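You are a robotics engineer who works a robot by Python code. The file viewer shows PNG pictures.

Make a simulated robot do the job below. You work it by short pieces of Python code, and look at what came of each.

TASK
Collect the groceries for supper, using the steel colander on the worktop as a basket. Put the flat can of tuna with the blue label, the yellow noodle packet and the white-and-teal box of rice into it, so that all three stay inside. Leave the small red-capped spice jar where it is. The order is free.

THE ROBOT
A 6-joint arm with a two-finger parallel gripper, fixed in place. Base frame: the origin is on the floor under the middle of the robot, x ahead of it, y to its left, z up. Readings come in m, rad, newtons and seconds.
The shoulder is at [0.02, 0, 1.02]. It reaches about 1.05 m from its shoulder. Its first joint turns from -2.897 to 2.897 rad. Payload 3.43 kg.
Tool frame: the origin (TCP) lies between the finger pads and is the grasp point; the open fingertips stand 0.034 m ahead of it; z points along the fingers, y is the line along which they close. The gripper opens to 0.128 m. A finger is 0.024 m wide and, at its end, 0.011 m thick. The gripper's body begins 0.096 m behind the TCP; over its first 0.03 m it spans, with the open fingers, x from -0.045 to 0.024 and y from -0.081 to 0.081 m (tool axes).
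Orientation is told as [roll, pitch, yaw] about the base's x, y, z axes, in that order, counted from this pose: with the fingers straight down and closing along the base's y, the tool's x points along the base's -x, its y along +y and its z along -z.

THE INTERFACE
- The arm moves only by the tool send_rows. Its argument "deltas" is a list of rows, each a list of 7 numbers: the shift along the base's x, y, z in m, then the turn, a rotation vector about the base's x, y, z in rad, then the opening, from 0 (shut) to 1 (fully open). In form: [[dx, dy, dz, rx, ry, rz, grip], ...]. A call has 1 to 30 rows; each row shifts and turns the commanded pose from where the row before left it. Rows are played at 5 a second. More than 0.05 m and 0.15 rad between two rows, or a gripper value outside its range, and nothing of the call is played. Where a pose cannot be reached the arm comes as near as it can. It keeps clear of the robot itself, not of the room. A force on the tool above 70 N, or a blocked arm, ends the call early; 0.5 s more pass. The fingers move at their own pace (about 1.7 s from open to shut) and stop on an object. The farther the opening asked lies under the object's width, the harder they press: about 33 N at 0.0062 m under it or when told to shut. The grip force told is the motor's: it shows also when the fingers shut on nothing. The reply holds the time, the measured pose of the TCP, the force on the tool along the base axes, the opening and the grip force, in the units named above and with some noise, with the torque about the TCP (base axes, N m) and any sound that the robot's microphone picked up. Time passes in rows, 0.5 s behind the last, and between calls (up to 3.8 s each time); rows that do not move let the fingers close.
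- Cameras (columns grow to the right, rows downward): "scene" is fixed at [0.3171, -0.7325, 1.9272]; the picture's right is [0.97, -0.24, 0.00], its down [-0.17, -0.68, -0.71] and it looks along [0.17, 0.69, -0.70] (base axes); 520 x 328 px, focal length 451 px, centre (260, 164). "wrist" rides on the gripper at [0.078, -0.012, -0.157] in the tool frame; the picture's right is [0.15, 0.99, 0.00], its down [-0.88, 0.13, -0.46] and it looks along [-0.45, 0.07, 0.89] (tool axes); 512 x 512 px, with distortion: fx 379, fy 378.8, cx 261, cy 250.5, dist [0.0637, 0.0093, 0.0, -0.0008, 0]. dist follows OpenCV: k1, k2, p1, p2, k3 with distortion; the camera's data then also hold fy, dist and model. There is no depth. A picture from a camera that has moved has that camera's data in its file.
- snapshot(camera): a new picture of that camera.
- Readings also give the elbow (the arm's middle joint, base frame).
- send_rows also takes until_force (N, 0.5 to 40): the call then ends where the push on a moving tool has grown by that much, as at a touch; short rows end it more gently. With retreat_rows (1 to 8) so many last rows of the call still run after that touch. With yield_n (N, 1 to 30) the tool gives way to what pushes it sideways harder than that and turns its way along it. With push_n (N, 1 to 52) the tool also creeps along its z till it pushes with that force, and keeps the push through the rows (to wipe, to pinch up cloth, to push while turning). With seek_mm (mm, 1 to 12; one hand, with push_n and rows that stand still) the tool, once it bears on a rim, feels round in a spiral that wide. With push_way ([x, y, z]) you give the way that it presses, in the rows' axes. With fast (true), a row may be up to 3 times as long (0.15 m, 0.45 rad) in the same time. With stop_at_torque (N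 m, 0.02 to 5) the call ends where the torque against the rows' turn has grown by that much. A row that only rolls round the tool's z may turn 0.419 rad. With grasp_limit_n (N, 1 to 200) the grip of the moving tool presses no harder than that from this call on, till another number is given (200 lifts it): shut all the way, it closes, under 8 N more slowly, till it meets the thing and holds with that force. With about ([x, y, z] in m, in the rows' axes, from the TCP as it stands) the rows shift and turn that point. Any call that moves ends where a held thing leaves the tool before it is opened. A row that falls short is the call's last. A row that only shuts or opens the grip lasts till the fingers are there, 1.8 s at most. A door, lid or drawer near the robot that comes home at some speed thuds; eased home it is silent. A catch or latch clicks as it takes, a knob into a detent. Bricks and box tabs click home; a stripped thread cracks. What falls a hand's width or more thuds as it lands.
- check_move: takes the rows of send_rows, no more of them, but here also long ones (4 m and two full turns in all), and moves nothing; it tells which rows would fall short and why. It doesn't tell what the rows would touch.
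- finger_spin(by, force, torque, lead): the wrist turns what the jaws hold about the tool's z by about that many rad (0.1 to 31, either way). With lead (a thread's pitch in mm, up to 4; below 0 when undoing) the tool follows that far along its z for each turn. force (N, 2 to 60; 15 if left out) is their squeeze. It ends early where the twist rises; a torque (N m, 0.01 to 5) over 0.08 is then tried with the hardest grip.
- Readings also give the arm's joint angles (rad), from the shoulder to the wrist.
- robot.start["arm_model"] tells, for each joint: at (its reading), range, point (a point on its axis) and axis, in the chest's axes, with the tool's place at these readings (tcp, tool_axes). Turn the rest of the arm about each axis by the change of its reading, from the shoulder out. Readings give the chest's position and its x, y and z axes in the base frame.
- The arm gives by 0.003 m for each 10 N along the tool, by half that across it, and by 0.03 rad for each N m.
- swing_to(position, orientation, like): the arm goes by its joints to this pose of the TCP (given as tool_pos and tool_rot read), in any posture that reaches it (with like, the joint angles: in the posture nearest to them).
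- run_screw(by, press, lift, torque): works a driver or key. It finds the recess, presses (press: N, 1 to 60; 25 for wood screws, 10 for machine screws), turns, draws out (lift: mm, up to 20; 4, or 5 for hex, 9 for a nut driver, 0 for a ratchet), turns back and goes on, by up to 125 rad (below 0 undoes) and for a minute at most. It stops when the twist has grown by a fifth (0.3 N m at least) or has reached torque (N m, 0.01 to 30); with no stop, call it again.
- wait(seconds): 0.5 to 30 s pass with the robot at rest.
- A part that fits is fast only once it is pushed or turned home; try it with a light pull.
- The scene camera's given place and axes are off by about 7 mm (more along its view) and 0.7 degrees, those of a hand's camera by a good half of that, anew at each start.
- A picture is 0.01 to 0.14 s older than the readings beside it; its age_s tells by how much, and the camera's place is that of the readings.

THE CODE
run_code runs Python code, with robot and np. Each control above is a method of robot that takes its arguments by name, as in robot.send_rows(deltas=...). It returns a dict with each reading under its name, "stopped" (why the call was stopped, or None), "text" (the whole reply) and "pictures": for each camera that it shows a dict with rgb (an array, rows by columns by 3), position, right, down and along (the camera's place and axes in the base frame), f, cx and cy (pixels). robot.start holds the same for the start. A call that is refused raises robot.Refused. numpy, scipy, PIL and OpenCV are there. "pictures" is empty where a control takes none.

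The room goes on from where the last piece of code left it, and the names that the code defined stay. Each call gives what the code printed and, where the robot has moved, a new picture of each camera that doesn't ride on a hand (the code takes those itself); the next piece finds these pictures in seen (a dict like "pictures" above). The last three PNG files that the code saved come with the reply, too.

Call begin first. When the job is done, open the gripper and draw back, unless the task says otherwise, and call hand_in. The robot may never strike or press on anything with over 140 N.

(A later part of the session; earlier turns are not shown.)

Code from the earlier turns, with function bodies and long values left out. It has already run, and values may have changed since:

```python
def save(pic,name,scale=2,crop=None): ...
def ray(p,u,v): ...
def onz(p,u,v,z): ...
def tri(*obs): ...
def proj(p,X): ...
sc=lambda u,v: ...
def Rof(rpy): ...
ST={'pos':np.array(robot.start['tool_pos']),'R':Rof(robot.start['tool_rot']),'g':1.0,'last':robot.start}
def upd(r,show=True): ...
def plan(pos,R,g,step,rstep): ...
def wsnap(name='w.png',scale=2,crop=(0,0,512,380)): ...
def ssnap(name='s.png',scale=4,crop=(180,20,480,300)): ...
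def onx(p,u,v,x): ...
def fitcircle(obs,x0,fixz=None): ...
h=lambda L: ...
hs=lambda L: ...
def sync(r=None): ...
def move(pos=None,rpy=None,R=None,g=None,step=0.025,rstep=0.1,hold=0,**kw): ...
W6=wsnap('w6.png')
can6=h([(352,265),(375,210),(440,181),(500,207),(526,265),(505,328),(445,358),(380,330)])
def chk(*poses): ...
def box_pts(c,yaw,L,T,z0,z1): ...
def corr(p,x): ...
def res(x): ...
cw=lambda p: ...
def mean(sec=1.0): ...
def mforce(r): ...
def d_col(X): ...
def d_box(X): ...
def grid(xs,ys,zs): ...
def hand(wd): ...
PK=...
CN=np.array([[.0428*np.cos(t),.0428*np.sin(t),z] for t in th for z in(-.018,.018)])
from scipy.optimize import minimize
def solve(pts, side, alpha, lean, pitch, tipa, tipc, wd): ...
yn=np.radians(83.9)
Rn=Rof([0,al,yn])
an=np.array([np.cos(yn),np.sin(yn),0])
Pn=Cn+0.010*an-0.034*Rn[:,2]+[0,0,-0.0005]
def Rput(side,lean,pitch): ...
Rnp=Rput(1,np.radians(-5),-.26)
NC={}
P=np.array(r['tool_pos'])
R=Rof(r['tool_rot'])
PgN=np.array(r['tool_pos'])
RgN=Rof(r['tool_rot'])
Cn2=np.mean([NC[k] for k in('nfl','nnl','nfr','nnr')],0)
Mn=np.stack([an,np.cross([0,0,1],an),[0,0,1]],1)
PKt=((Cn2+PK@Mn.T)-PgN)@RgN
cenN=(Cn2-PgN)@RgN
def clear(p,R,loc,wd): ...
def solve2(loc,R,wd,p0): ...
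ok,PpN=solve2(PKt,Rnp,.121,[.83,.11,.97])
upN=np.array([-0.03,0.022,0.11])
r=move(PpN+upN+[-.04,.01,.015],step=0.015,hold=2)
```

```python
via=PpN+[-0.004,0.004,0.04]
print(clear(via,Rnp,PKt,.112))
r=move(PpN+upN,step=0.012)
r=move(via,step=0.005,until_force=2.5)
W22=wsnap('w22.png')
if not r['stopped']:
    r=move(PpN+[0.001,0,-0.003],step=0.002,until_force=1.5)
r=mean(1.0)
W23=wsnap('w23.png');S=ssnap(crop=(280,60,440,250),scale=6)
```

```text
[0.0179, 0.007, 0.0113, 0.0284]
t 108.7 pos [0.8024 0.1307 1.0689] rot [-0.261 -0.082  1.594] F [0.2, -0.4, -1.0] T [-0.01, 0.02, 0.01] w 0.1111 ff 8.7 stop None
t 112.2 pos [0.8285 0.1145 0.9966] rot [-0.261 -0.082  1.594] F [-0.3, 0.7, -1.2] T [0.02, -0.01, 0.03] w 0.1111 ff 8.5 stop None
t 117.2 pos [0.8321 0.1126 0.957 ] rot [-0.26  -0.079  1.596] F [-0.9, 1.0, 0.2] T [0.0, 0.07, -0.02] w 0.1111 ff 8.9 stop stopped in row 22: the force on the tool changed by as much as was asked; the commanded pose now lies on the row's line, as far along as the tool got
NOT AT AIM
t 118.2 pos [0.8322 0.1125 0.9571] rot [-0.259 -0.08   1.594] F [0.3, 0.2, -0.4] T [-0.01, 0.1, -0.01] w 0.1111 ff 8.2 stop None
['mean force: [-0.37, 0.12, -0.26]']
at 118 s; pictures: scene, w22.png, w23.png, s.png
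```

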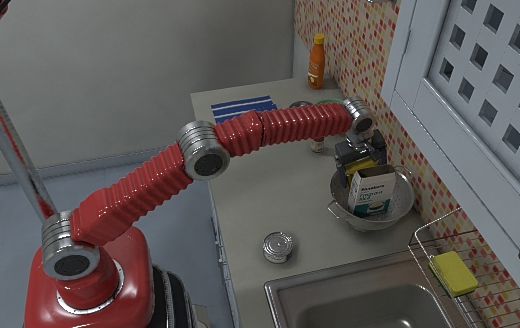

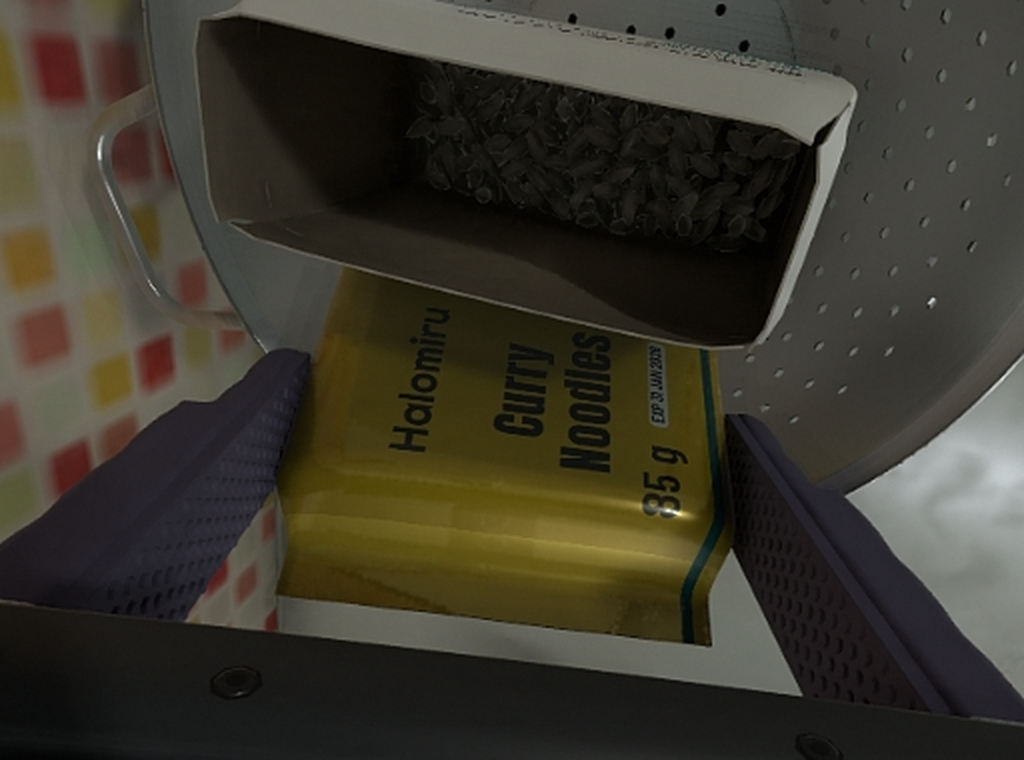

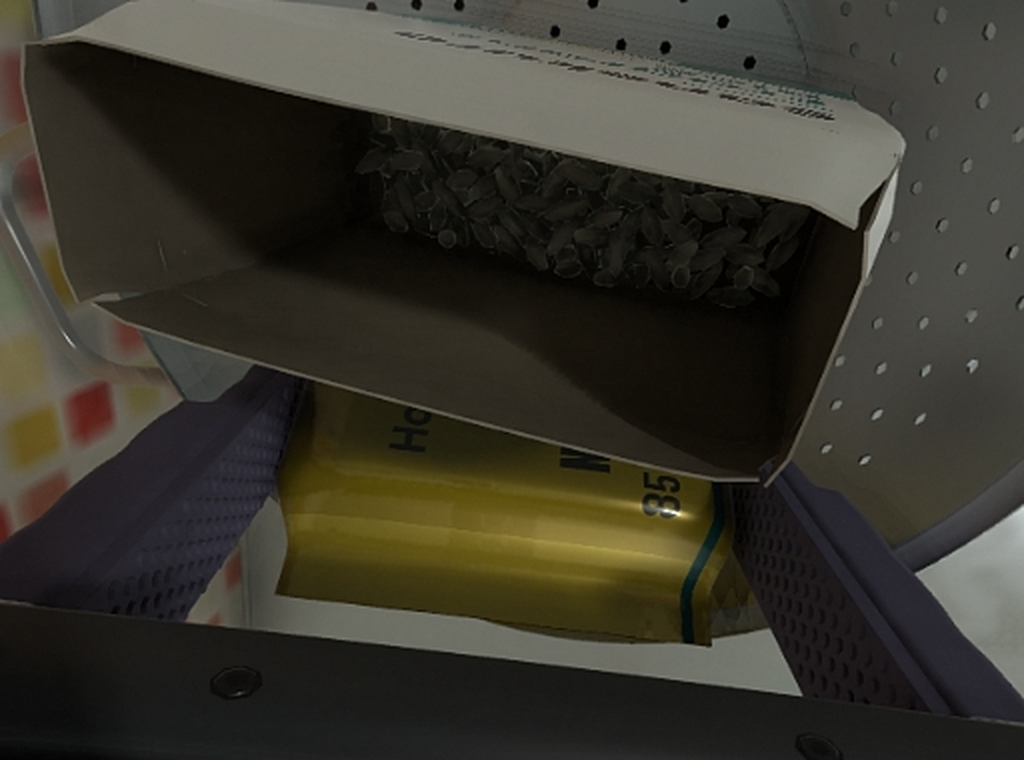

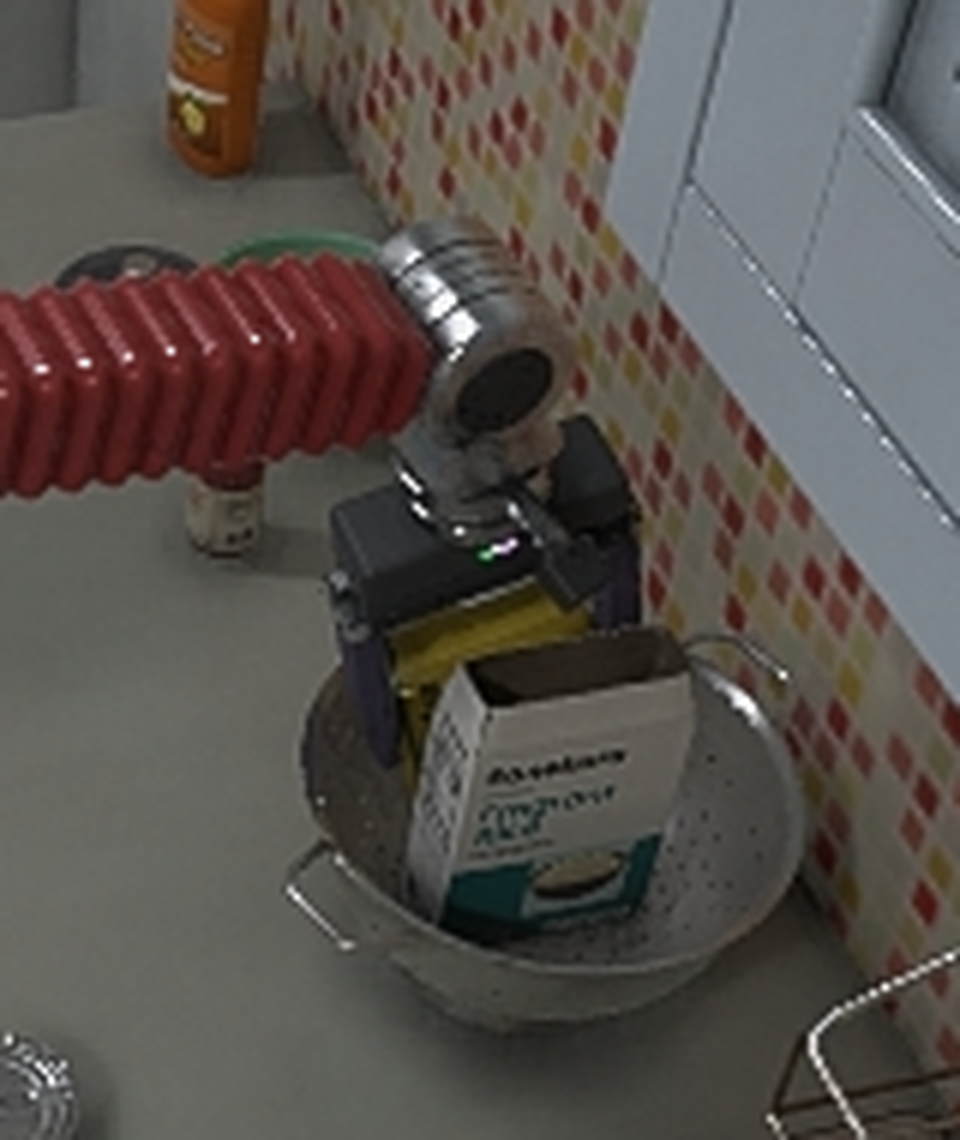

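```python
print(clear(ST['pos'],ST['R'],PKt,.121))
for f in (.01,.02,.03,.05,.08): print(f,clear(ST['pos']-f*ST['R'][:,2],ST['R'],PKt,.121)[2:], clear(ST['pos']+f*np.array([-.1,0,1]),ST['R'],PKt,.121)[2:])
r=move(g=0.945,hold=3)
r=mean(1.0)
W24=wsnap('w24.png');S=ssnap(crop=(280,60,440,250),scale=6)
```

```text
[-0.0014, 0.0038, 0.0005, 0.0224]
0.01 [0.0014, 0.0231] [0.0019, 0.0239]
0.02 [0.0045, 0.0224] [0.0055, 0.0242]
0.03 [0.0061, 0.0224] [0.0076, 0.025]
0.05 [0.0114, 0.0224] [0.0142, 0.0268]
0.08 [0.039, 0.0226] [0.0423, 0.0287]
t 119.5 pos [0.8323 0.1118 0.9569] rot [-0.257 -0.08   1.594] F [0.8, 0.4, -0.4] T [0.0, 0.01, 0.03] w 0.1213 ff 0.0 stop None
t 120.5 pos [0.8323 0.1118 0.9568] rot [-0.257 -0.08   1.594] F [-0.3, -0.2, 0.6] T [0.03, -0.01, 0.01] w 0.1213 ff 0.1 stop None
['mean force: [0.27, -0.26, -0.13]']
at 121 s; pictures: scene, w24.png, s.png
```

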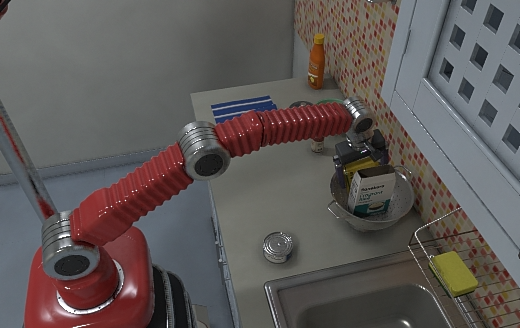

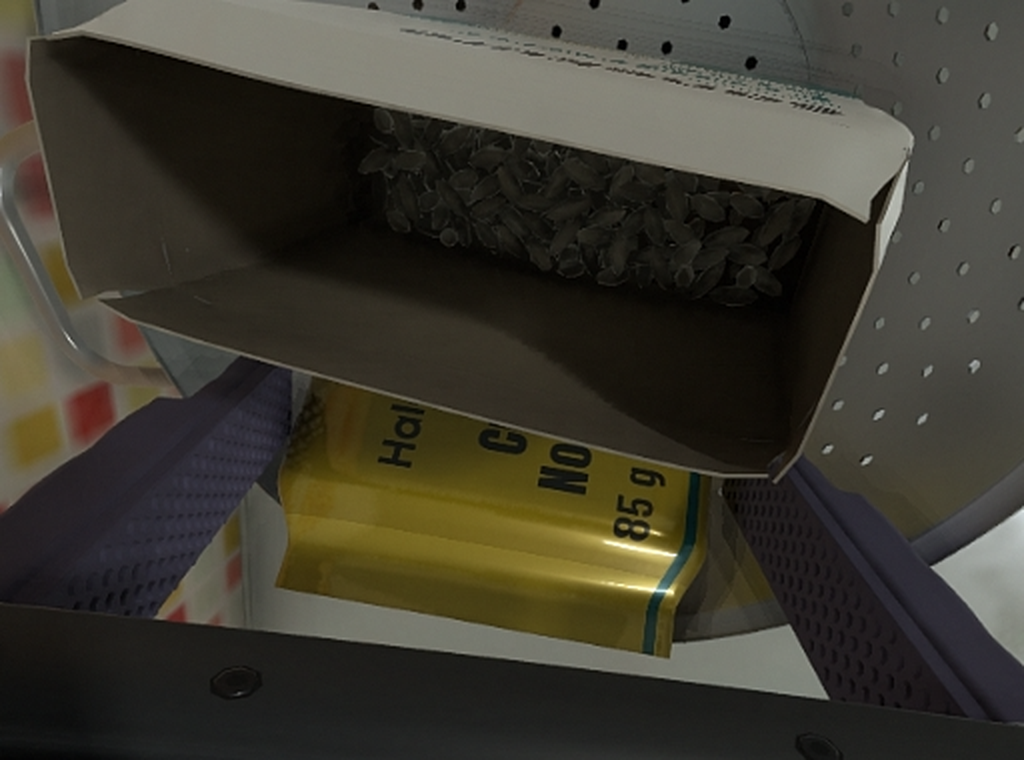

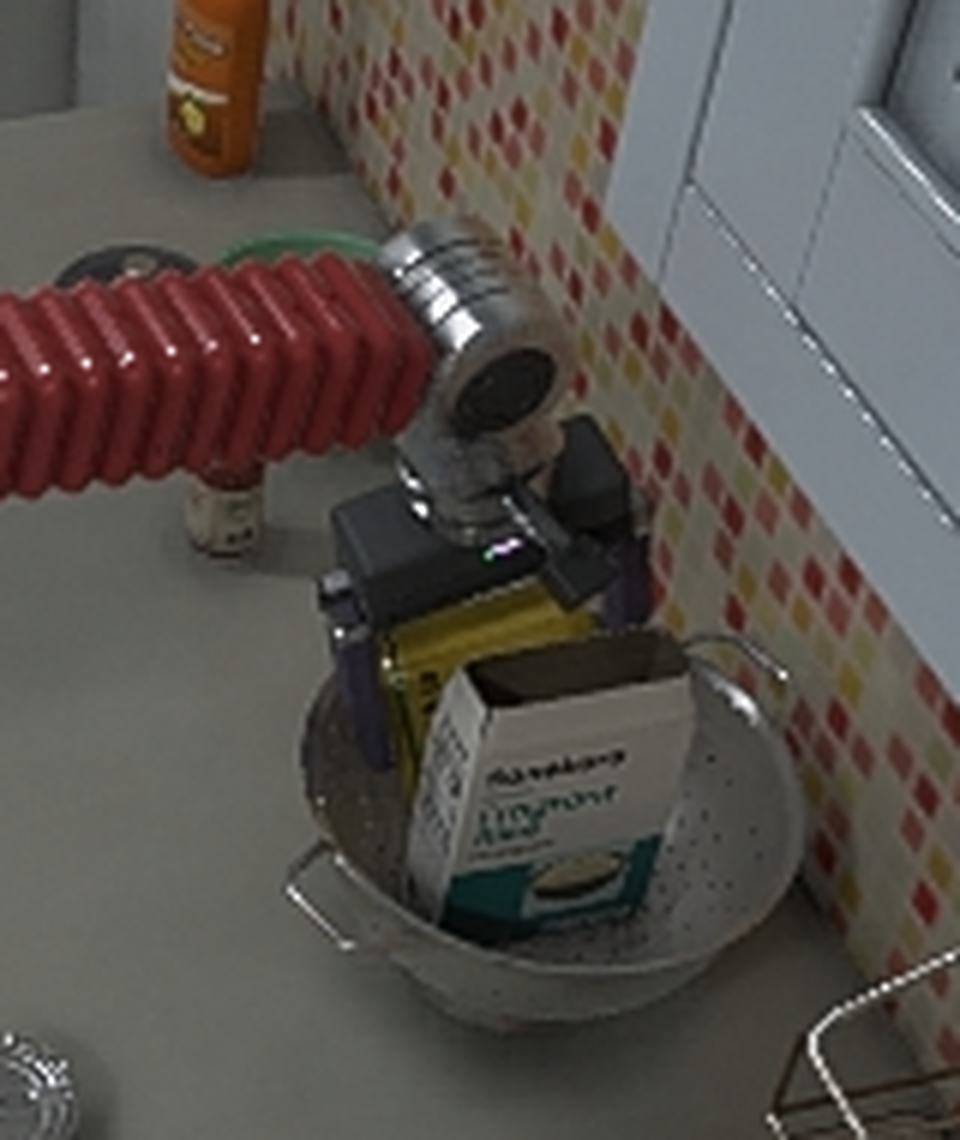

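```python
p0=ST['pos'].copy()
r=move(p0-0.035*ST['R'][:,2]+[0.002,0,0],step=0.003,until_force=2.5)
if not r['stopped']:
    r=move(p0-0.09*ST['R'][:,2],g=1.0,step=0.005,until_force=2.5)
if not r['stopped']:
    r=move([0.77,0.11,1.10],step=0.012)
    r=move([0.73,0.05,1.14],[0,-0.25,0],hold=2)
W25=wsnap('w25.png');S=ssnap(crop=(280,60,440,250),scale=6)
```

```text
t 123.3 pos [0.8244 0.1087 0.9906] rot [-0.259 -0.08   1.594] F [-0.5, -0.3, -0.2] T [-0.01, 0.01, -0.03] w 0.1213 ff 0.0 stop None
t 126.1 pos [0.809  0.1056 1.0424] rot [-0.257 -0.08   1.594] F [0.2, 0.1, -0.2] T [-0.01, -0.01, -0.02] w 0.1282 ff 0.0 stop None
t 127.7 pos [0.7713 0.1097 1.0993] rot [-0.26  -0.079  1.597] F [-0.9, -1.0, 0.1] T [0.01, -0.04, -0.02] w 0.1282 ff 0.0 stop None
t 131.4 pos [0.7299 0.0482 1.1406] rot [ 0.004 -0.255 -0.005] F [-0.4, -0.4, 0.1] T [-0.02, 0.02, 0.02] w 0.1282 ff 0.0 stop None
at 131 s; pictures: scene, w25.png, s.png
```

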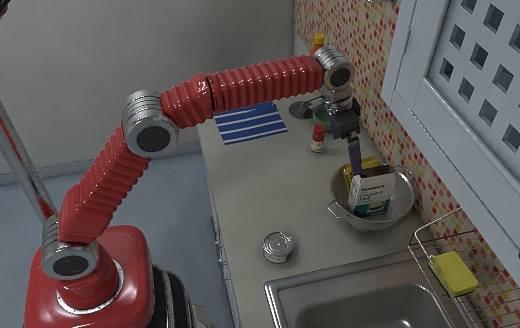

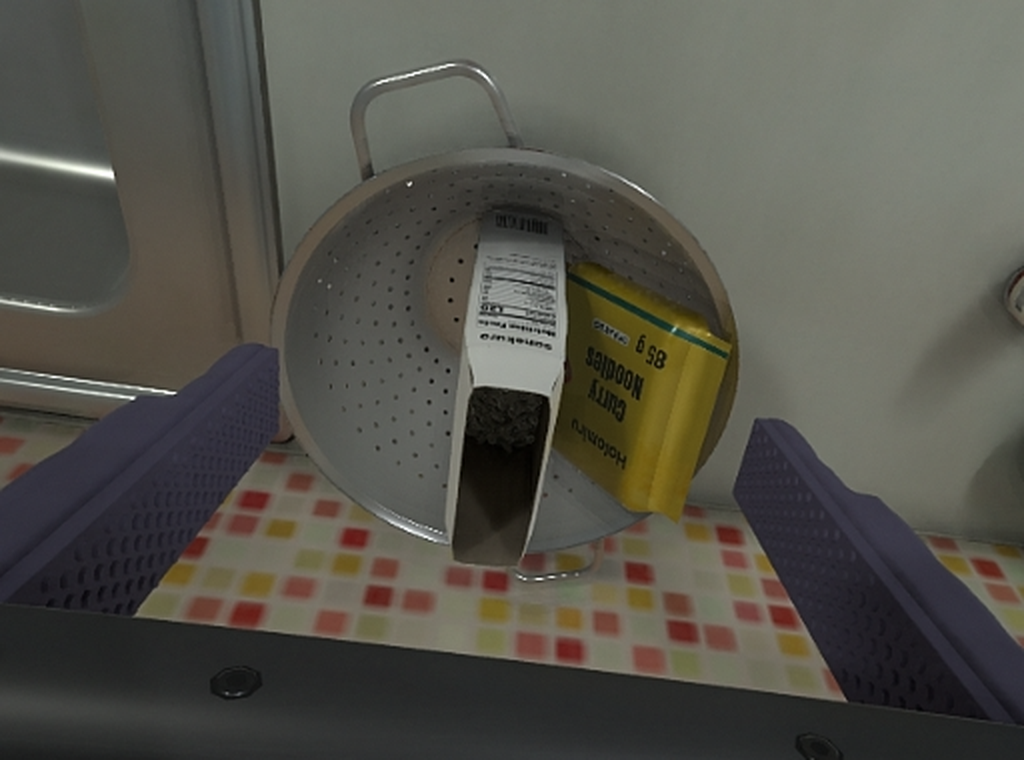

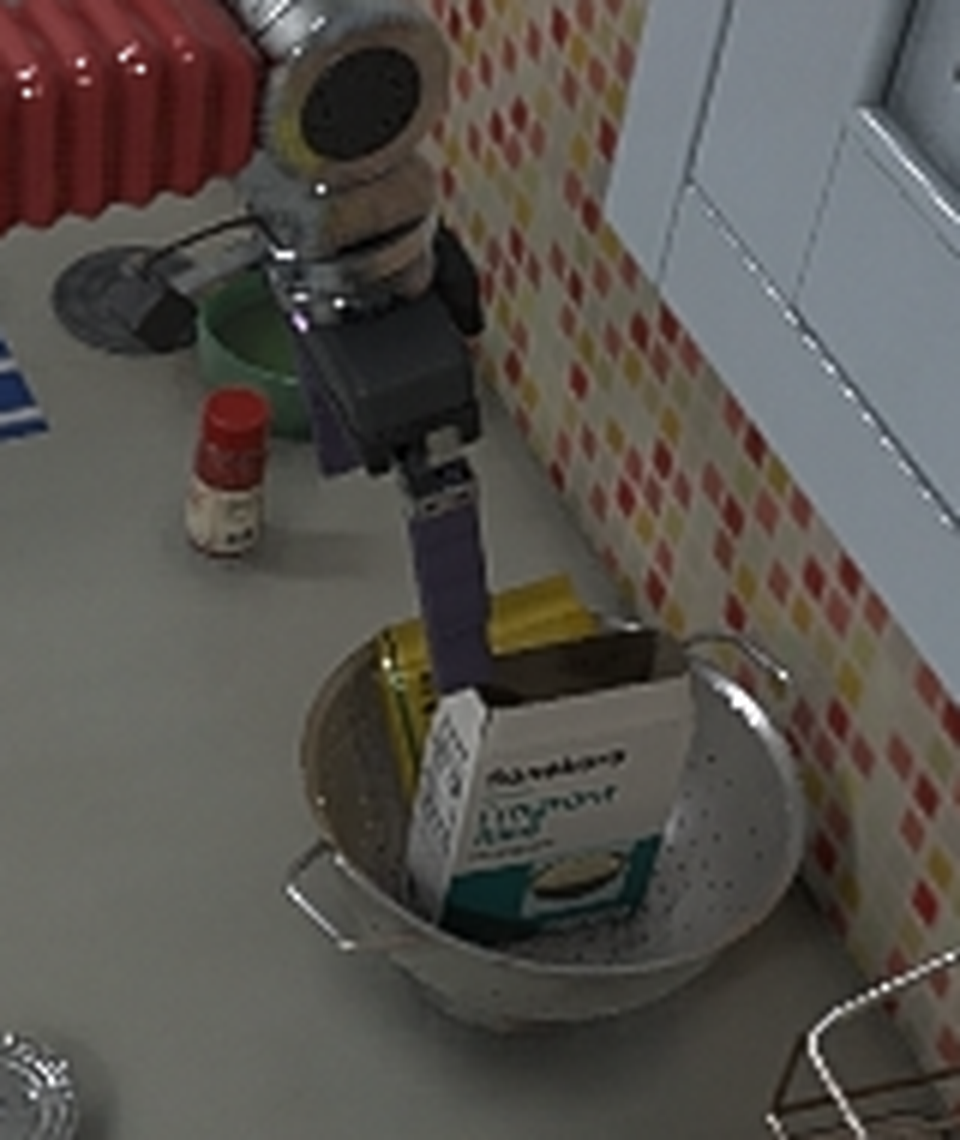

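```python
for u,v in [(473,386),(550,394),(453,559),(520,567)]: print('boxtop',onz(cw(W25),u/2,v/2,1.017))
alc=np.radians(63);yc=np.radians(-100)
Rc=Rof([0,alc,yc]);ac=np.array([np.cos(yc),np.sin(yc),0])
Cc=np.array([0.5417,-0.0096,0.837])
Pc=Cc-0.012*ac-0.034*Rc[:,2]+[0,0,-0.001];print(Pc)
for pitch in(-.2,-.24):
  for lean in (-2,0,2,4):
    print(pitch,lean,*solve(CN,-1,alc,np.radians(lean),pitch,-.012,-.001,.093))
Rcp=Rput(-1,np.radians(1),-.22)
chk(([0.56,0.0,1.10],Rof([0,0,yc])),([0.54,-0.05,1.0],Rof([0,.6,yc])),(Pc-0.07*Rc[:,2]+[0,0,.02],Rc),(Pc,Rc),(Pc+[0,0,.08],Rc),([0.58,-0.03,1.04],Rof([0,.4,yc])),([0.68,-0.03,1.08],Rcp),([0.80,-0.03,1.05],Rcp),([0.838,-0.01,0.92],Rcp))
r=move([0.56,0.0,1.10],[0,0,yc],hold=2)
W26=wsnap('w26.png')
```

```text
boxtop [0.7872 0.033  1.017 ]
boxtop [0.7858 0.0644 1.017 ]
boxtop [0.8891 0.0332 1.017 ]
boxtop [0.8889 0.0666 1.017 ]
[ 0.5385 -0.0276  0.8514]
-0.2 -2 True [ 0.8388 -0.0066  0.9213] [ 0.8433 -0.0119  0.8991] [0.0031, 0.003, 0.003, 0.0047]
-0.2 0 True [ 0.8386 -0.0084  0.9228] [ 0.8432 -0.013   0.9004] [0.0039, 0.003, 0.003, 0.0099]
-0.2 2 False [ 0.8368 -0.0102  0.9205] [ 0.8414 -0.014   0.8979] [0.0024, 0.003, 0.0005, 0.0151]
-0.2 4 True [ 0.8383 -0.012   0.9254] [ 0.8429 -0.015   0.9027] [0.0046, 0.003, 0.003, 0.0203]
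-0.24 -2 True [ 0.8393 -0.0065  0.9211] [ 0.8447 -0.0119  0.8991] [0.0028, 0.003, 0.003, 0.0047]
-0.24 0 True [ 0.8391 -0.0084  0.9226] [ 0.8446 -0.013   0.9004] [0.0037, 0.003, 0.003, 0.0099]
-0.24 2 True [ 0.839  -0.0102  0.924 ] [ 0.8444 -0.014   0.9016] [0.0042, 0.003, 0.003, 0.0151]
-0.24 4 True [ 0.8388 -0.012   0.9252] [ 0.8443 -0.015   0.9027] [0.0045, 0.003, 0.003, 0.0203]
every row is in reach
t 135.5 pos [ 0.5626 -0.0021  1.1001] rot [ 0.    -0.003 -1.748] F [0.3, 0.7, 0.2] T [0.0, 0.01, 0.0] w 0.1282 ff 0.0 stop None
at 136 s; pictures: scene, w26.png
```

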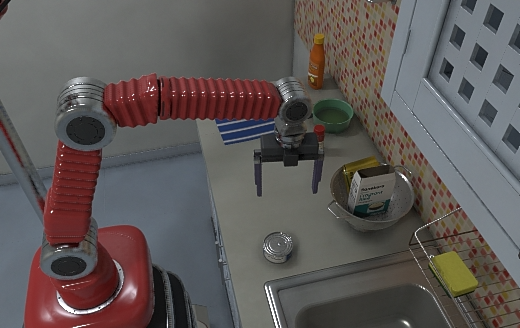

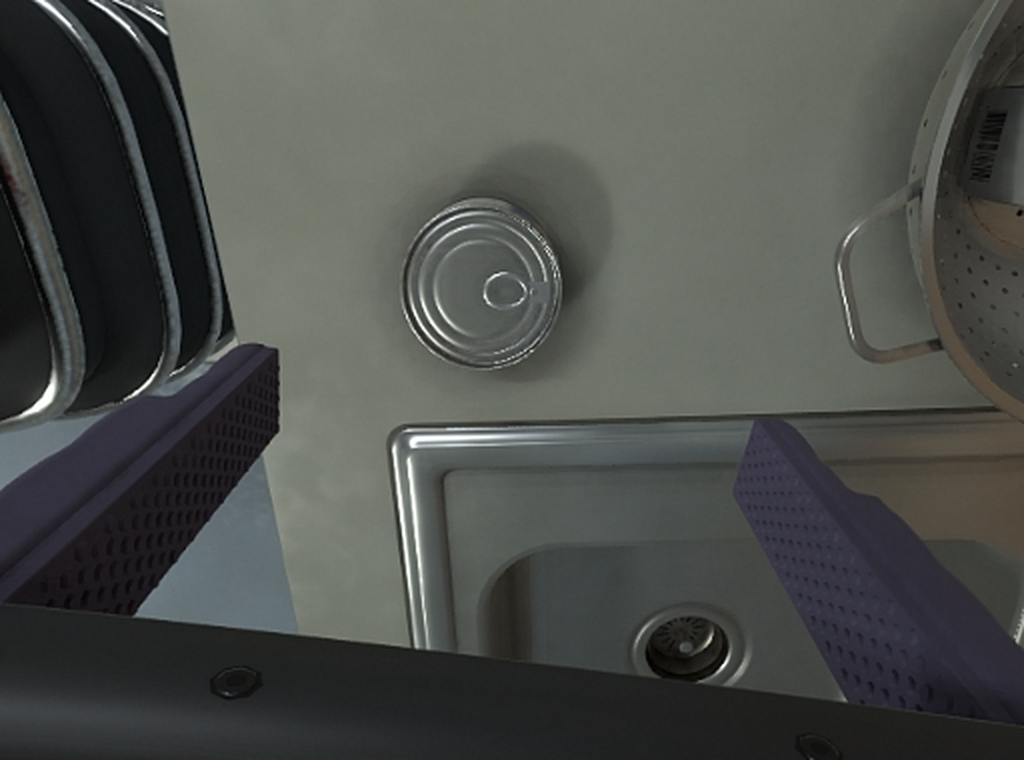

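```python
can26=h([(401,285),(422,232),(480,208),(538,232),(563,290),(540,345),(485,370),(425,345)])
print('can',fitcircle([(cw(W26),can26)],[.55,0,.86,.04],fixz=.854)[0])
r=move([0.54,-0.05,1.0],[0,.6,yc])
r=move(Pc-0.06*Rc[:,2]+[0,0,.025],R=Rc,step=0.015,rstep=0.06,hold=2)
print(r['joint angles'],r['elbow'])
W27=wsnap('w27.png');S=ssnap(crop=(180,130,400,328))
```

```text
can [ 0.5421 -0.0105  0.8878  0.0422]
t 137.2 pos [ 0.5418 -0.0536  1.0001] rot [ 0.004  0.594 -1.75 ] F [-0.1, -0.3, 0.7] T [-0.03, 0.01, -0.01] w 0.1282 ff 0.1 stop None
t 139.6 pos [ 0.532  -0.0827  0.9041] rot [-0.008  1.09  -1.753] F [0.5, 0.6, 0.2] T [0.0, 0.01, 0.02] w 0.1282 ff 0.0 stop None
[0.569, 0.667, 0.0, 1.798, 0.976, 1.426, 0.628] [0.2528, -0.1506, 1.3098]
at 140 s; pictures: scene, w27.png, s.png
```

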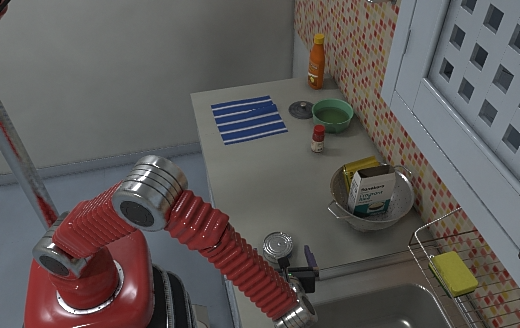

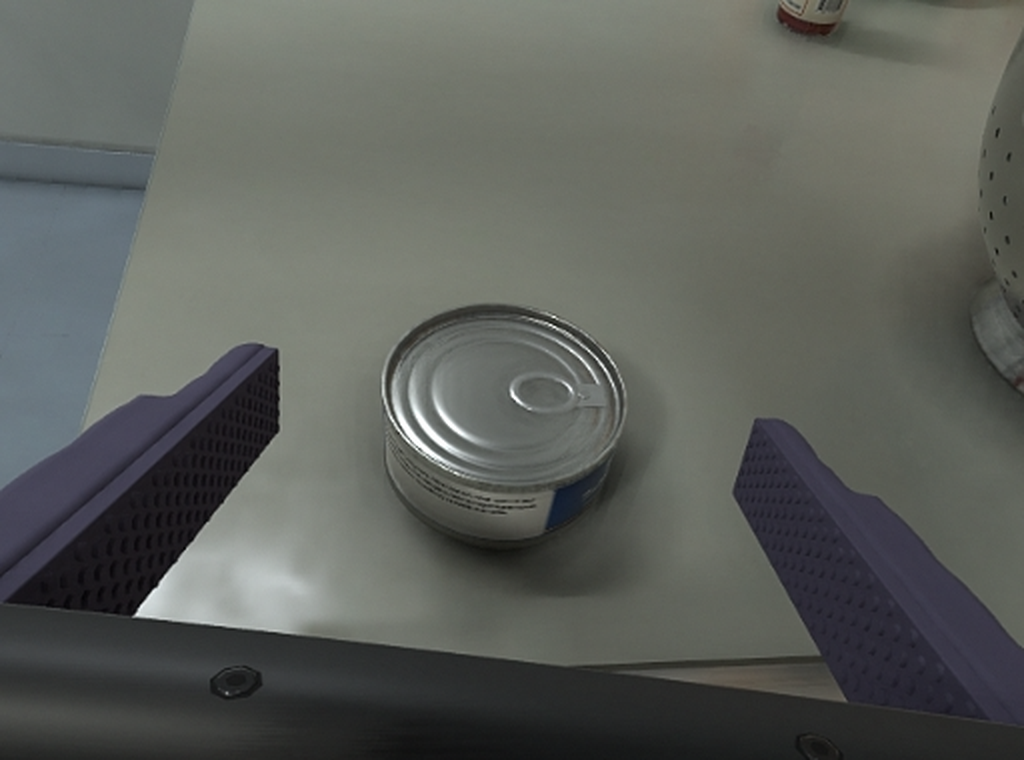

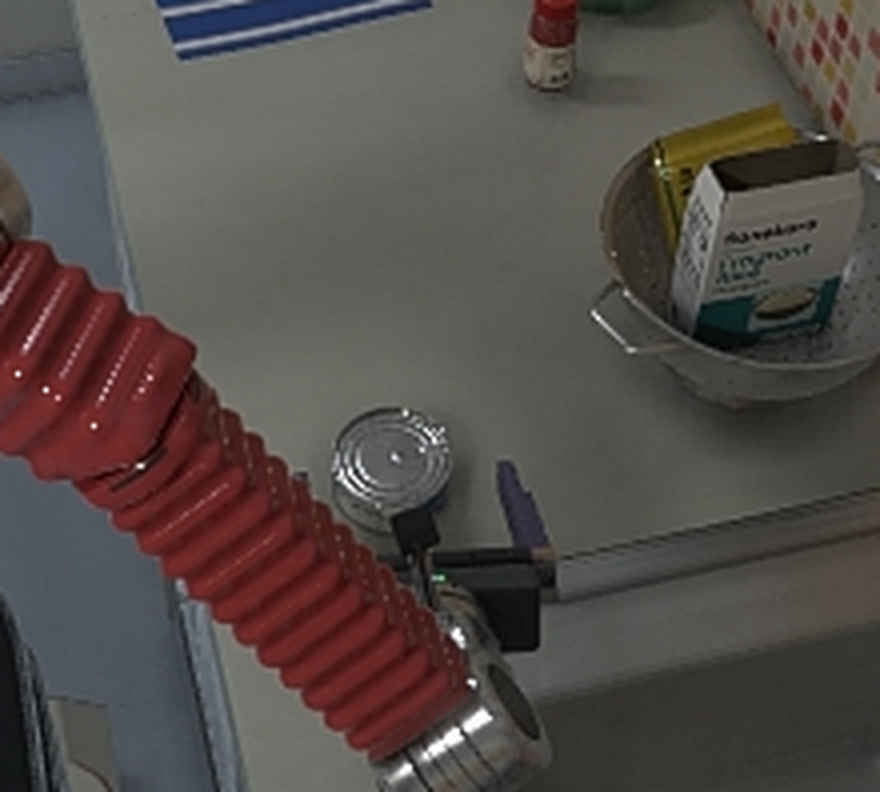

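```python
can27=h([(382,385),(410,330),(490,304),(580,330),(628,405),(600,462),(520,488),(430,460)])
cf=fitcircle([(cw(W26),can26),(cw(W27),can27),(cw(W6),can6)],[.55,0,.86,.04])[0];print(cf)
Cc[:2]=cf[:2]
Pc=Cc-0.013*ac-0.034*Rc[:,2]+[0,0,-0.0005];print(Pc)
r=move(Pc+[0,0,0.025],step=0.008,g=.9,until_force=3)
if not r['stopped']:
    r=move(Pc,step=0.003,until_force=2.5)
r=mean(0.6)
W28=wsnap('w28.png')
P=np.array(r['tool_pos']);R=Rof(r['tool_rot']);print('can in tool',R.T@(Cc-P))
```

```text
[ 0.5415 -0.0094  0.8577  0.0421]
[ 0.5385 -0.0265  0.8519]
t 142.4 pos [ 0.5404 -0.0293  0.8773] rot [-0.009  1.093 -1.752] F [-0.4, -0.7, -0.6] T [-0.01, 0.02, 0.0] w 0.1162 ff 0.1 stop None
t 144.9 pos [ 0.5407 -0.0292  0.8513] rot [-0.007  1.091 -1.754] F [-0.3, -0.7, 0.4] T [0.0, 0.03, -0.03] w 0.1162 ff 0.0 stop None
t 145.5 pos [ 0.5407 -0.0292  0.8513] rot [-0.007  1.091 -1.754] F [-0.3, 0.3, 0.6] T [-0.03, 0.02, 0.0] w 0.1162 ff 0.0 stop None
['mean force: [-0.24, -0.31, 0.06]']
can in tool [-0.0036 -0.0026  0.024 ]
at 145 s; pictures: scene, w28.png
```

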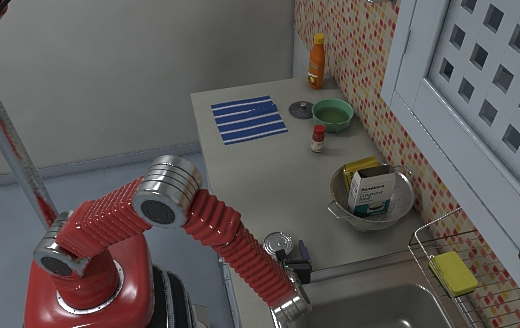

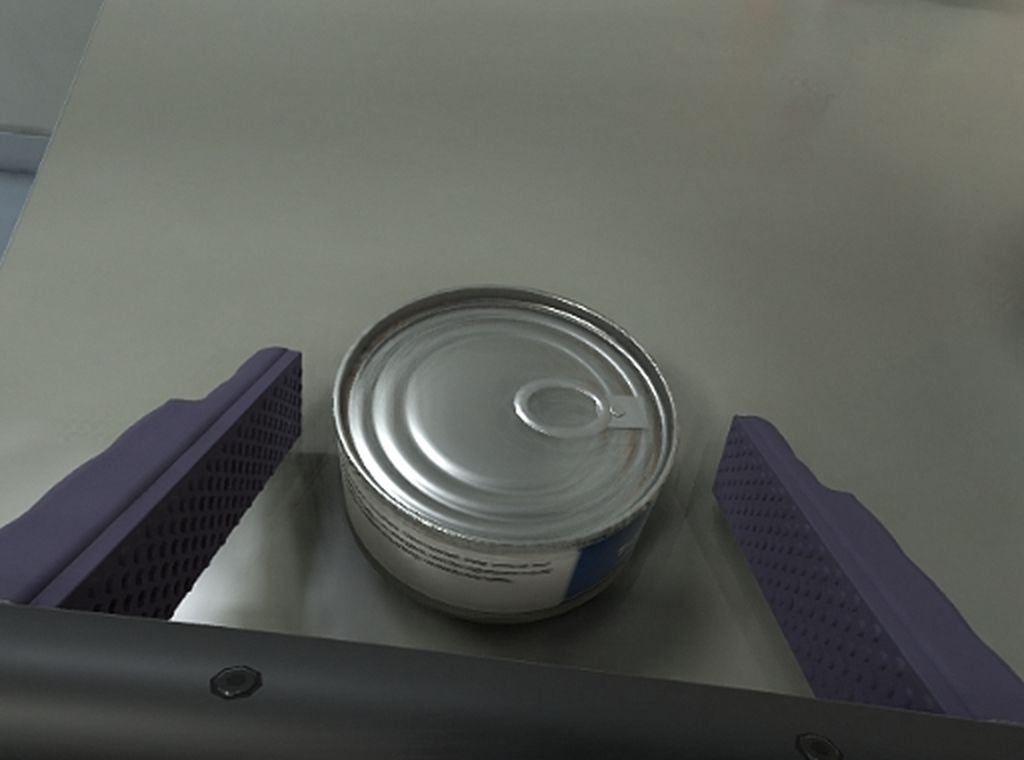

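```python
r=move(ST['pos']-0.0025*ST['R'][:,1]-0.003*ac,step=0.002)
r=move(g=0.0,hold=4,grasp_limit_n=20)
PgC=np.array(r['tool_pos']);RgC=Rof(r['tool_rot'])
W29=wsnap('w29.png')
r=move(ST['pos']+[0,0,0.025],step=0.004)
r=mean(1.5)
W30=wsnap('w30.png')
```

```text
t 146.2 pos [ 0.5382 -0.0274  0.8528] rot [-0.007  1.091 -1.755] F [0.4, 0.0, 1.1] T [0.01, 0.05, 0.01] w 0.1162 ff 0.0 stop None
t 148.8 pos [ 0.5381 -0.0269  0.8523] rot [ 0.003  1.097 -1.743] F [0.5, 0.4, -0.1] T [-0.02, 0.03, -0.01] w 0.0838 ff 19.3 stop None
t 150.5 pos [ 0.54   -0.0262  0.8772] rot [ 0.004  1.097 -1.739] F [0.5, -0.3, -1.5] T [-0.01, -0.02, 0.01] w 0.0838 ff 18.6 stop None
t 152.0 pos [ 0.5399 -0.0262  0.8768] rot [ 0.004  1.097 -1.739] F [0.4, 0.0, -2.4] T [-0.02, -0.01, -0.01] w 0.0838 ff 19.4 stop None
['mean force: [-0.07, -0.05, -1.52]']
at 152 s; pictures: scene, w29.png, w30.png
```

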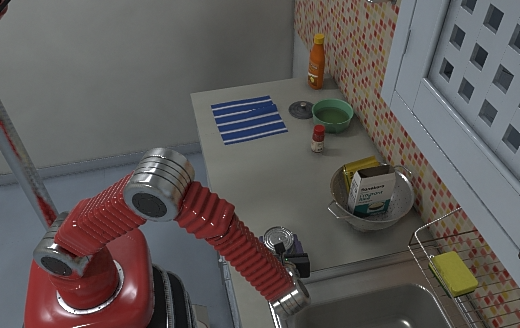

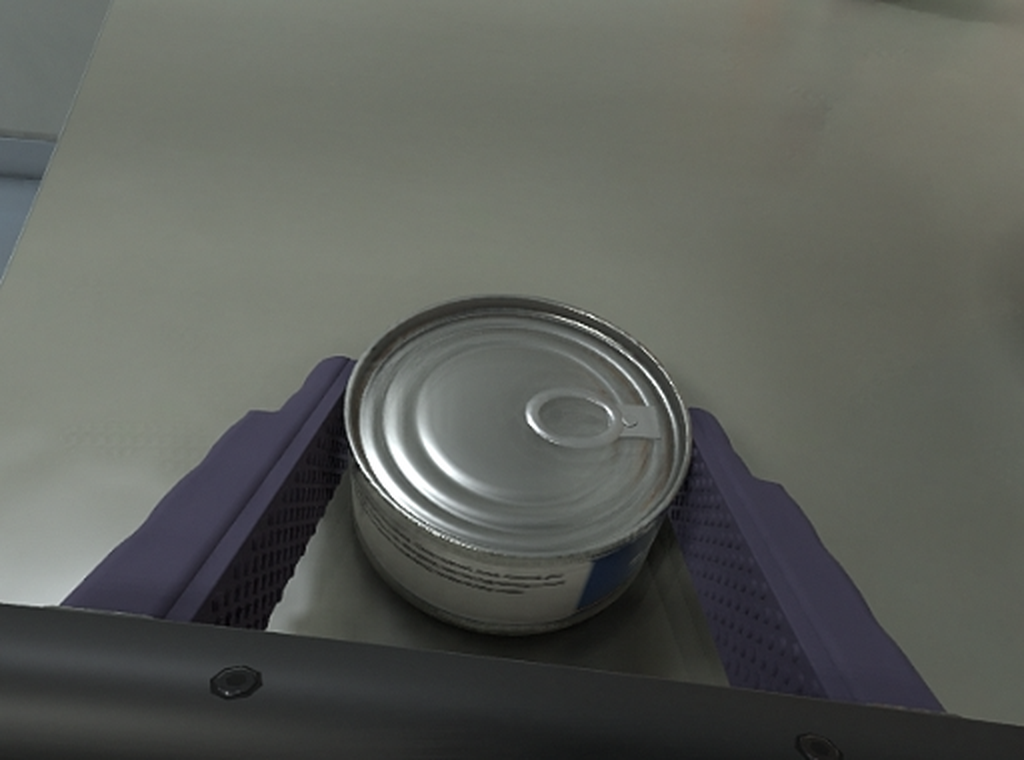

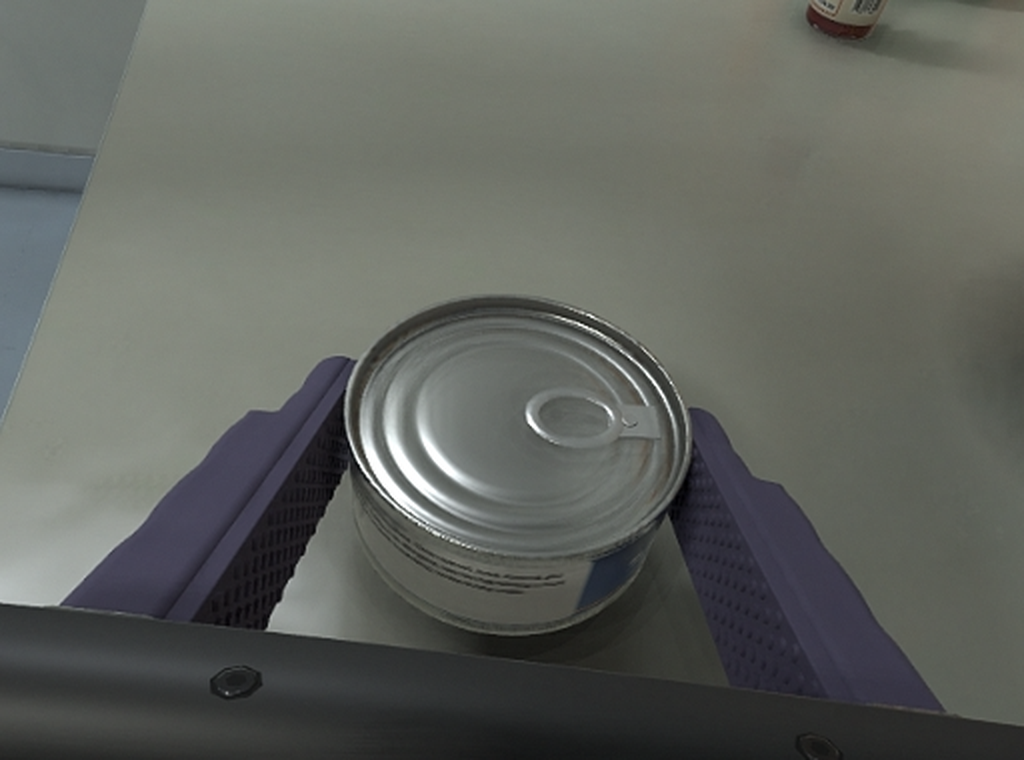

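```python
def d_box(X):
    q=np.abs(X-[0.838,0.0493,0.932])-[0.060,0.0245,0.085]
    return np.linalg.norm(np.maximum(q,0),axis=1)+np.minimum(q.max(1),0)
Cc2=np.array([Cc[0],Cc[1],0.8385])
CNt=((Cc2+CN*[1,1,1.03])-PgC)@RgC;cenC=(Cc2-PgC)@RgC;CNt[:,1]-=cenC[1];cenC[1]=0;print(cenC)
Rcp=Rput(-1,np.radians(1),-.22)
ok,PpC=solve2(CNt,Rcp,.091,[.838,-.01,.93]);print(ok,PpC,PpC+Rcp@cenC)
upC=np.array([-0.025,-0.014,0.12]);viaC=np.array([-0.003,-0.004,0.04])
for d in (upC,(upC+viaC)/2,viaC,viaC/2,0*viaC,np.array([0,0,-.005]),np.array([0,0,-.01])): print(d,clear(PpC+d,Rcp,CNt,.084),clear(PpC+d,Rcp,CNt,.091)[2])
chk((Pc+[0,0,.08],Rc),([0.58,-0.03,1.04],Rof([0,.4,yc])),([0.68,-0.03,1.07],Rcp),(PpC+upC+[-.03,-.005,.01],Rcp),(PpC+upC,Rcp),(PpC,Rcp))
r=move(Pc+[0,0,.08],step=0.012)
r=move([0.58,-0.03,1.04],[0,.4,yc],step=0.015,rstep=.06)
r=move([0.68,-0.03,1.07],R=Rcp,step=0.015,rstep=.06)
r=move(PpC+upC+[-.03,-.005,.01],step=0.015,hold=2)
W31=wsnap('w31.png');S=ssnap(crop=(280,60,440,250),scale=6)
```

```text
[-0.0042  0.      0.0221]
True [ 0.8387 -0.0109  0.9246] [ 0.8435 -0.0147  0.9029]
[-0.025 -0.014  0.12 ] [0.0436, 0.017, 0.0548, 0.0371] 0.0539
[-0.014 -0.009  0.08 ] [0.0219, 0.012, 0.0207, 0.0321] 0.0188
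[-0.003 -0.004  0.04 ] [0.012, 0.007, 0.0155, 0.0271] 0.0135
[-0.0015 -0.002   0.02  ] [0.0097, 0.005, 0.0112, 0.0201] 0.0093
[-0. -0.  0.] [0.0039, 0.003, 0.0048, 0.0134] 0.003
[ 0.     0.    -0.005] [0.0014, 0.003, 0.0023, 0.0134] 0.0004
[ 0.    0.   -0.01] [-0.0018, 0.003, -0.0008, 0.0134] -0.0026
every row is in reach
t 153.4 pos [ 0.5419 -0.0302  0.9328] rot [ 0.007  1.098 -1.741] F [-0.1, 0.1, -2.2] T [-0.03, 0.0, -0.02] w 0.0838 ff 19.3 stop None
t 156.2 pos [ 0.5845 -0.0315  1.0405] rot [ 0.001  0.399 -1.746] F [0.8, -0.5, -1.4] T [0.02, 0.01, -0.01] w 0.0838 ff 19.6 stop None
t 158.3 pos [ 0.6818 -0.0314  1.0701] rot [ 0.22   0.014 -1.574] F [0.7, 0.3, -1.9] T [0.03, -0.03, -0.01] w 0.0838 ff 19.0 stop None
t 160.2 pos [ 0.7853 -0.0344  1.055 ] rot [ 0.222  0.012 -1.569] F [-0.7, -0.5, -1.2] T [-0.01, -0.02, 0.0] w 0.0838 ff 18.4 stop None
at 160 s; pictures: scene, w31.png, s.png
```

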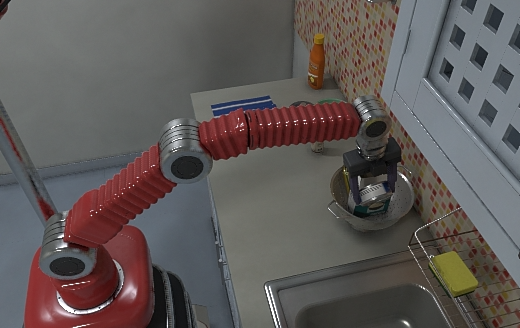

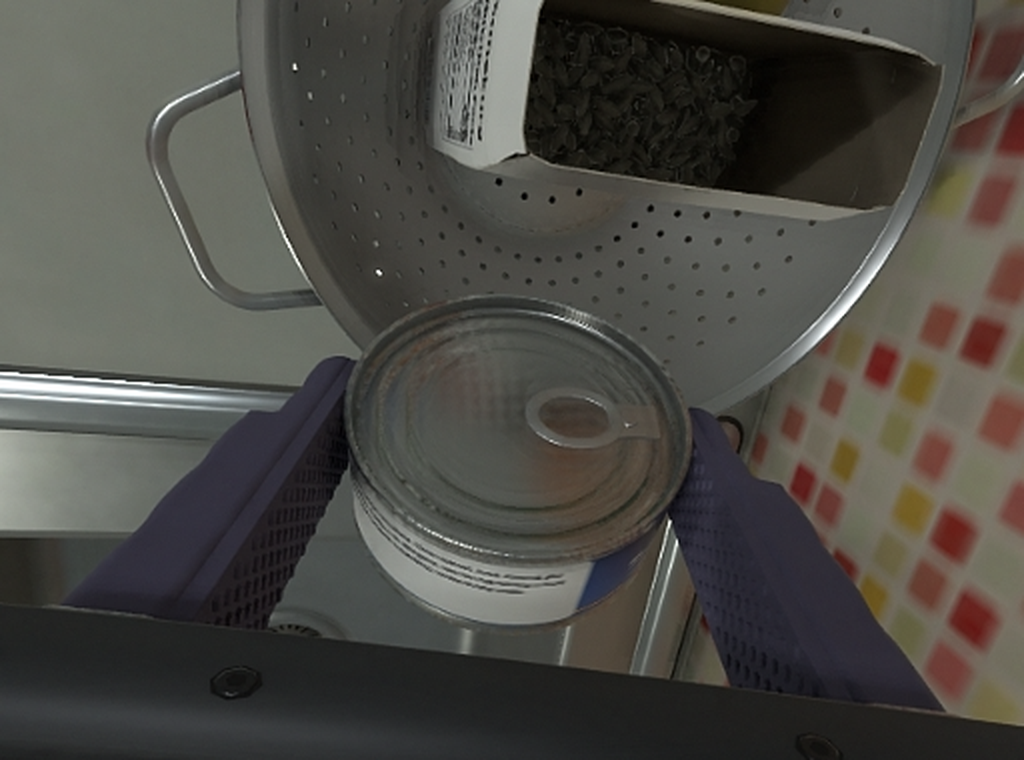

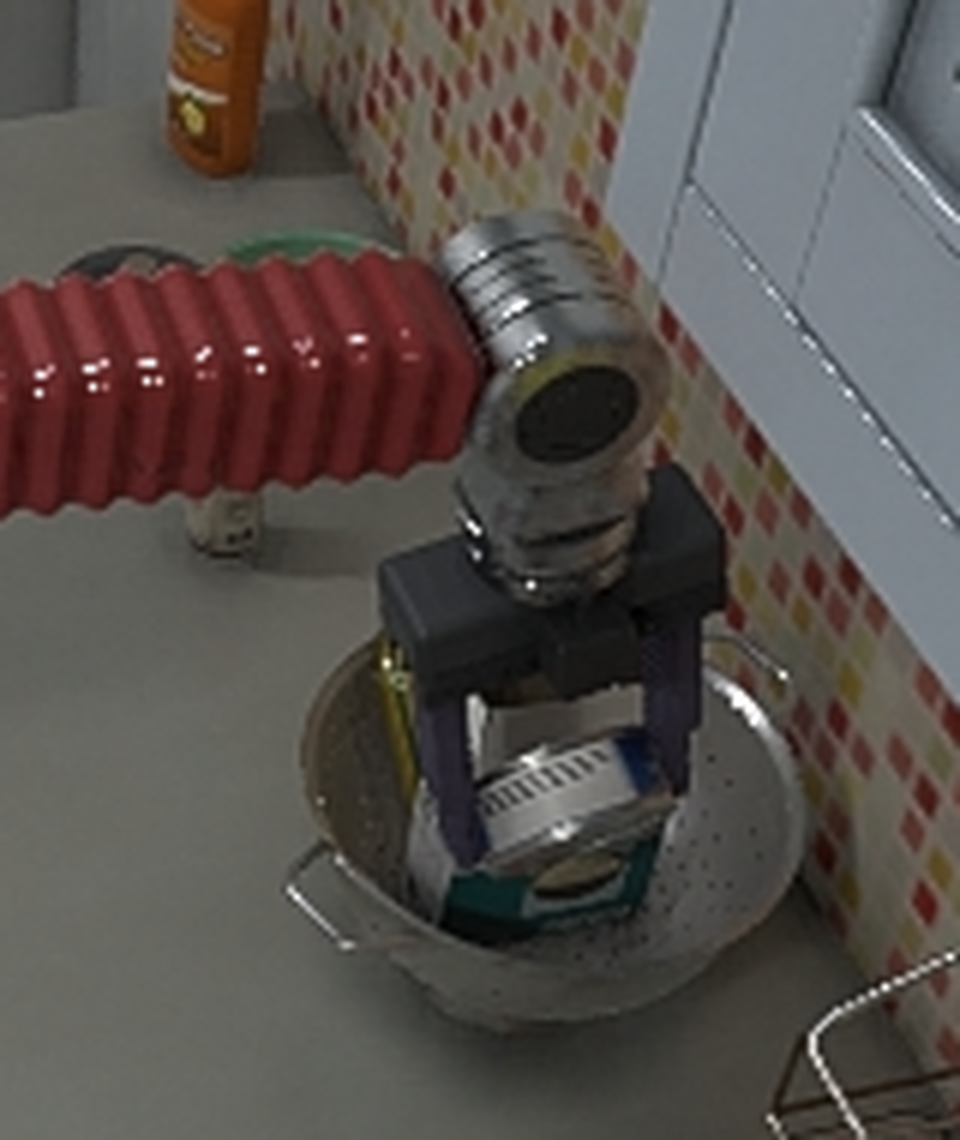

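```python
r=move(PpC+upC+[0,0.002,0],step=0.012)
r=move(PpC+viaC+[0,0.002,0],step=0.005,until_force=2.5)
W32=wsnap('w32.png')
if not r['stopped']:
    off=ST['pos']-np.array(r['tool_pos']);print('off',off)
    r=move(PpC+[off[0],off[1],-0.008],step=0.002,until_force=1.5)
r=mean(1.0)
print(clear(np.array(r['tool_pos']),Rof(r['tool_rot']),CNt,.091))
W33=wsnap('w33.png');S=ssnap(crop=(280,60,440,250),scale=6)
```

```text
t 161.3 pos [ 0.8153 -0.0266  1.0447] rot [ 0.222  0.012 -1.569] F [1.0, 0.9, -1.6] T [-0.02, -0.01, -0.04] w 0.0838 ff 19.0 stop None
t 165.1 pos [ 0.8385 -0.016   0.966 ] rot [ 0.222  0.012 -1.569] F [-1.2, 0.5, -2.2] T [-0.01, 0.03, 0.0] w 0.0838 ff 19.2 stop None
off [-0.0028  0.0031 -0.0014]
t 170.6 pos [ 0.8379 -0.0104  0.9174] rot [ 0.222  0.012 -1.569] F [0.2, 0.0, -2.3] T [0.05, 0.01, -0.01] w 0.0838 ff 19.1 stop None
t 171.6 pos [ 0.8379 -0.0104  0.9175] rot [ 0.222  0.012 -1.569] F [0.1, 0.4, -2.0] T [0.01, 0.03, -0.01] w 0.0838 ff 19.0 stop None
['mean force: [0.02, 0.04, -1.53]']
[0.0005, 0.0028, -0.0009, 0.0123]
at 172 s; pictures: scene, w32.png, w33.png, s.png
```

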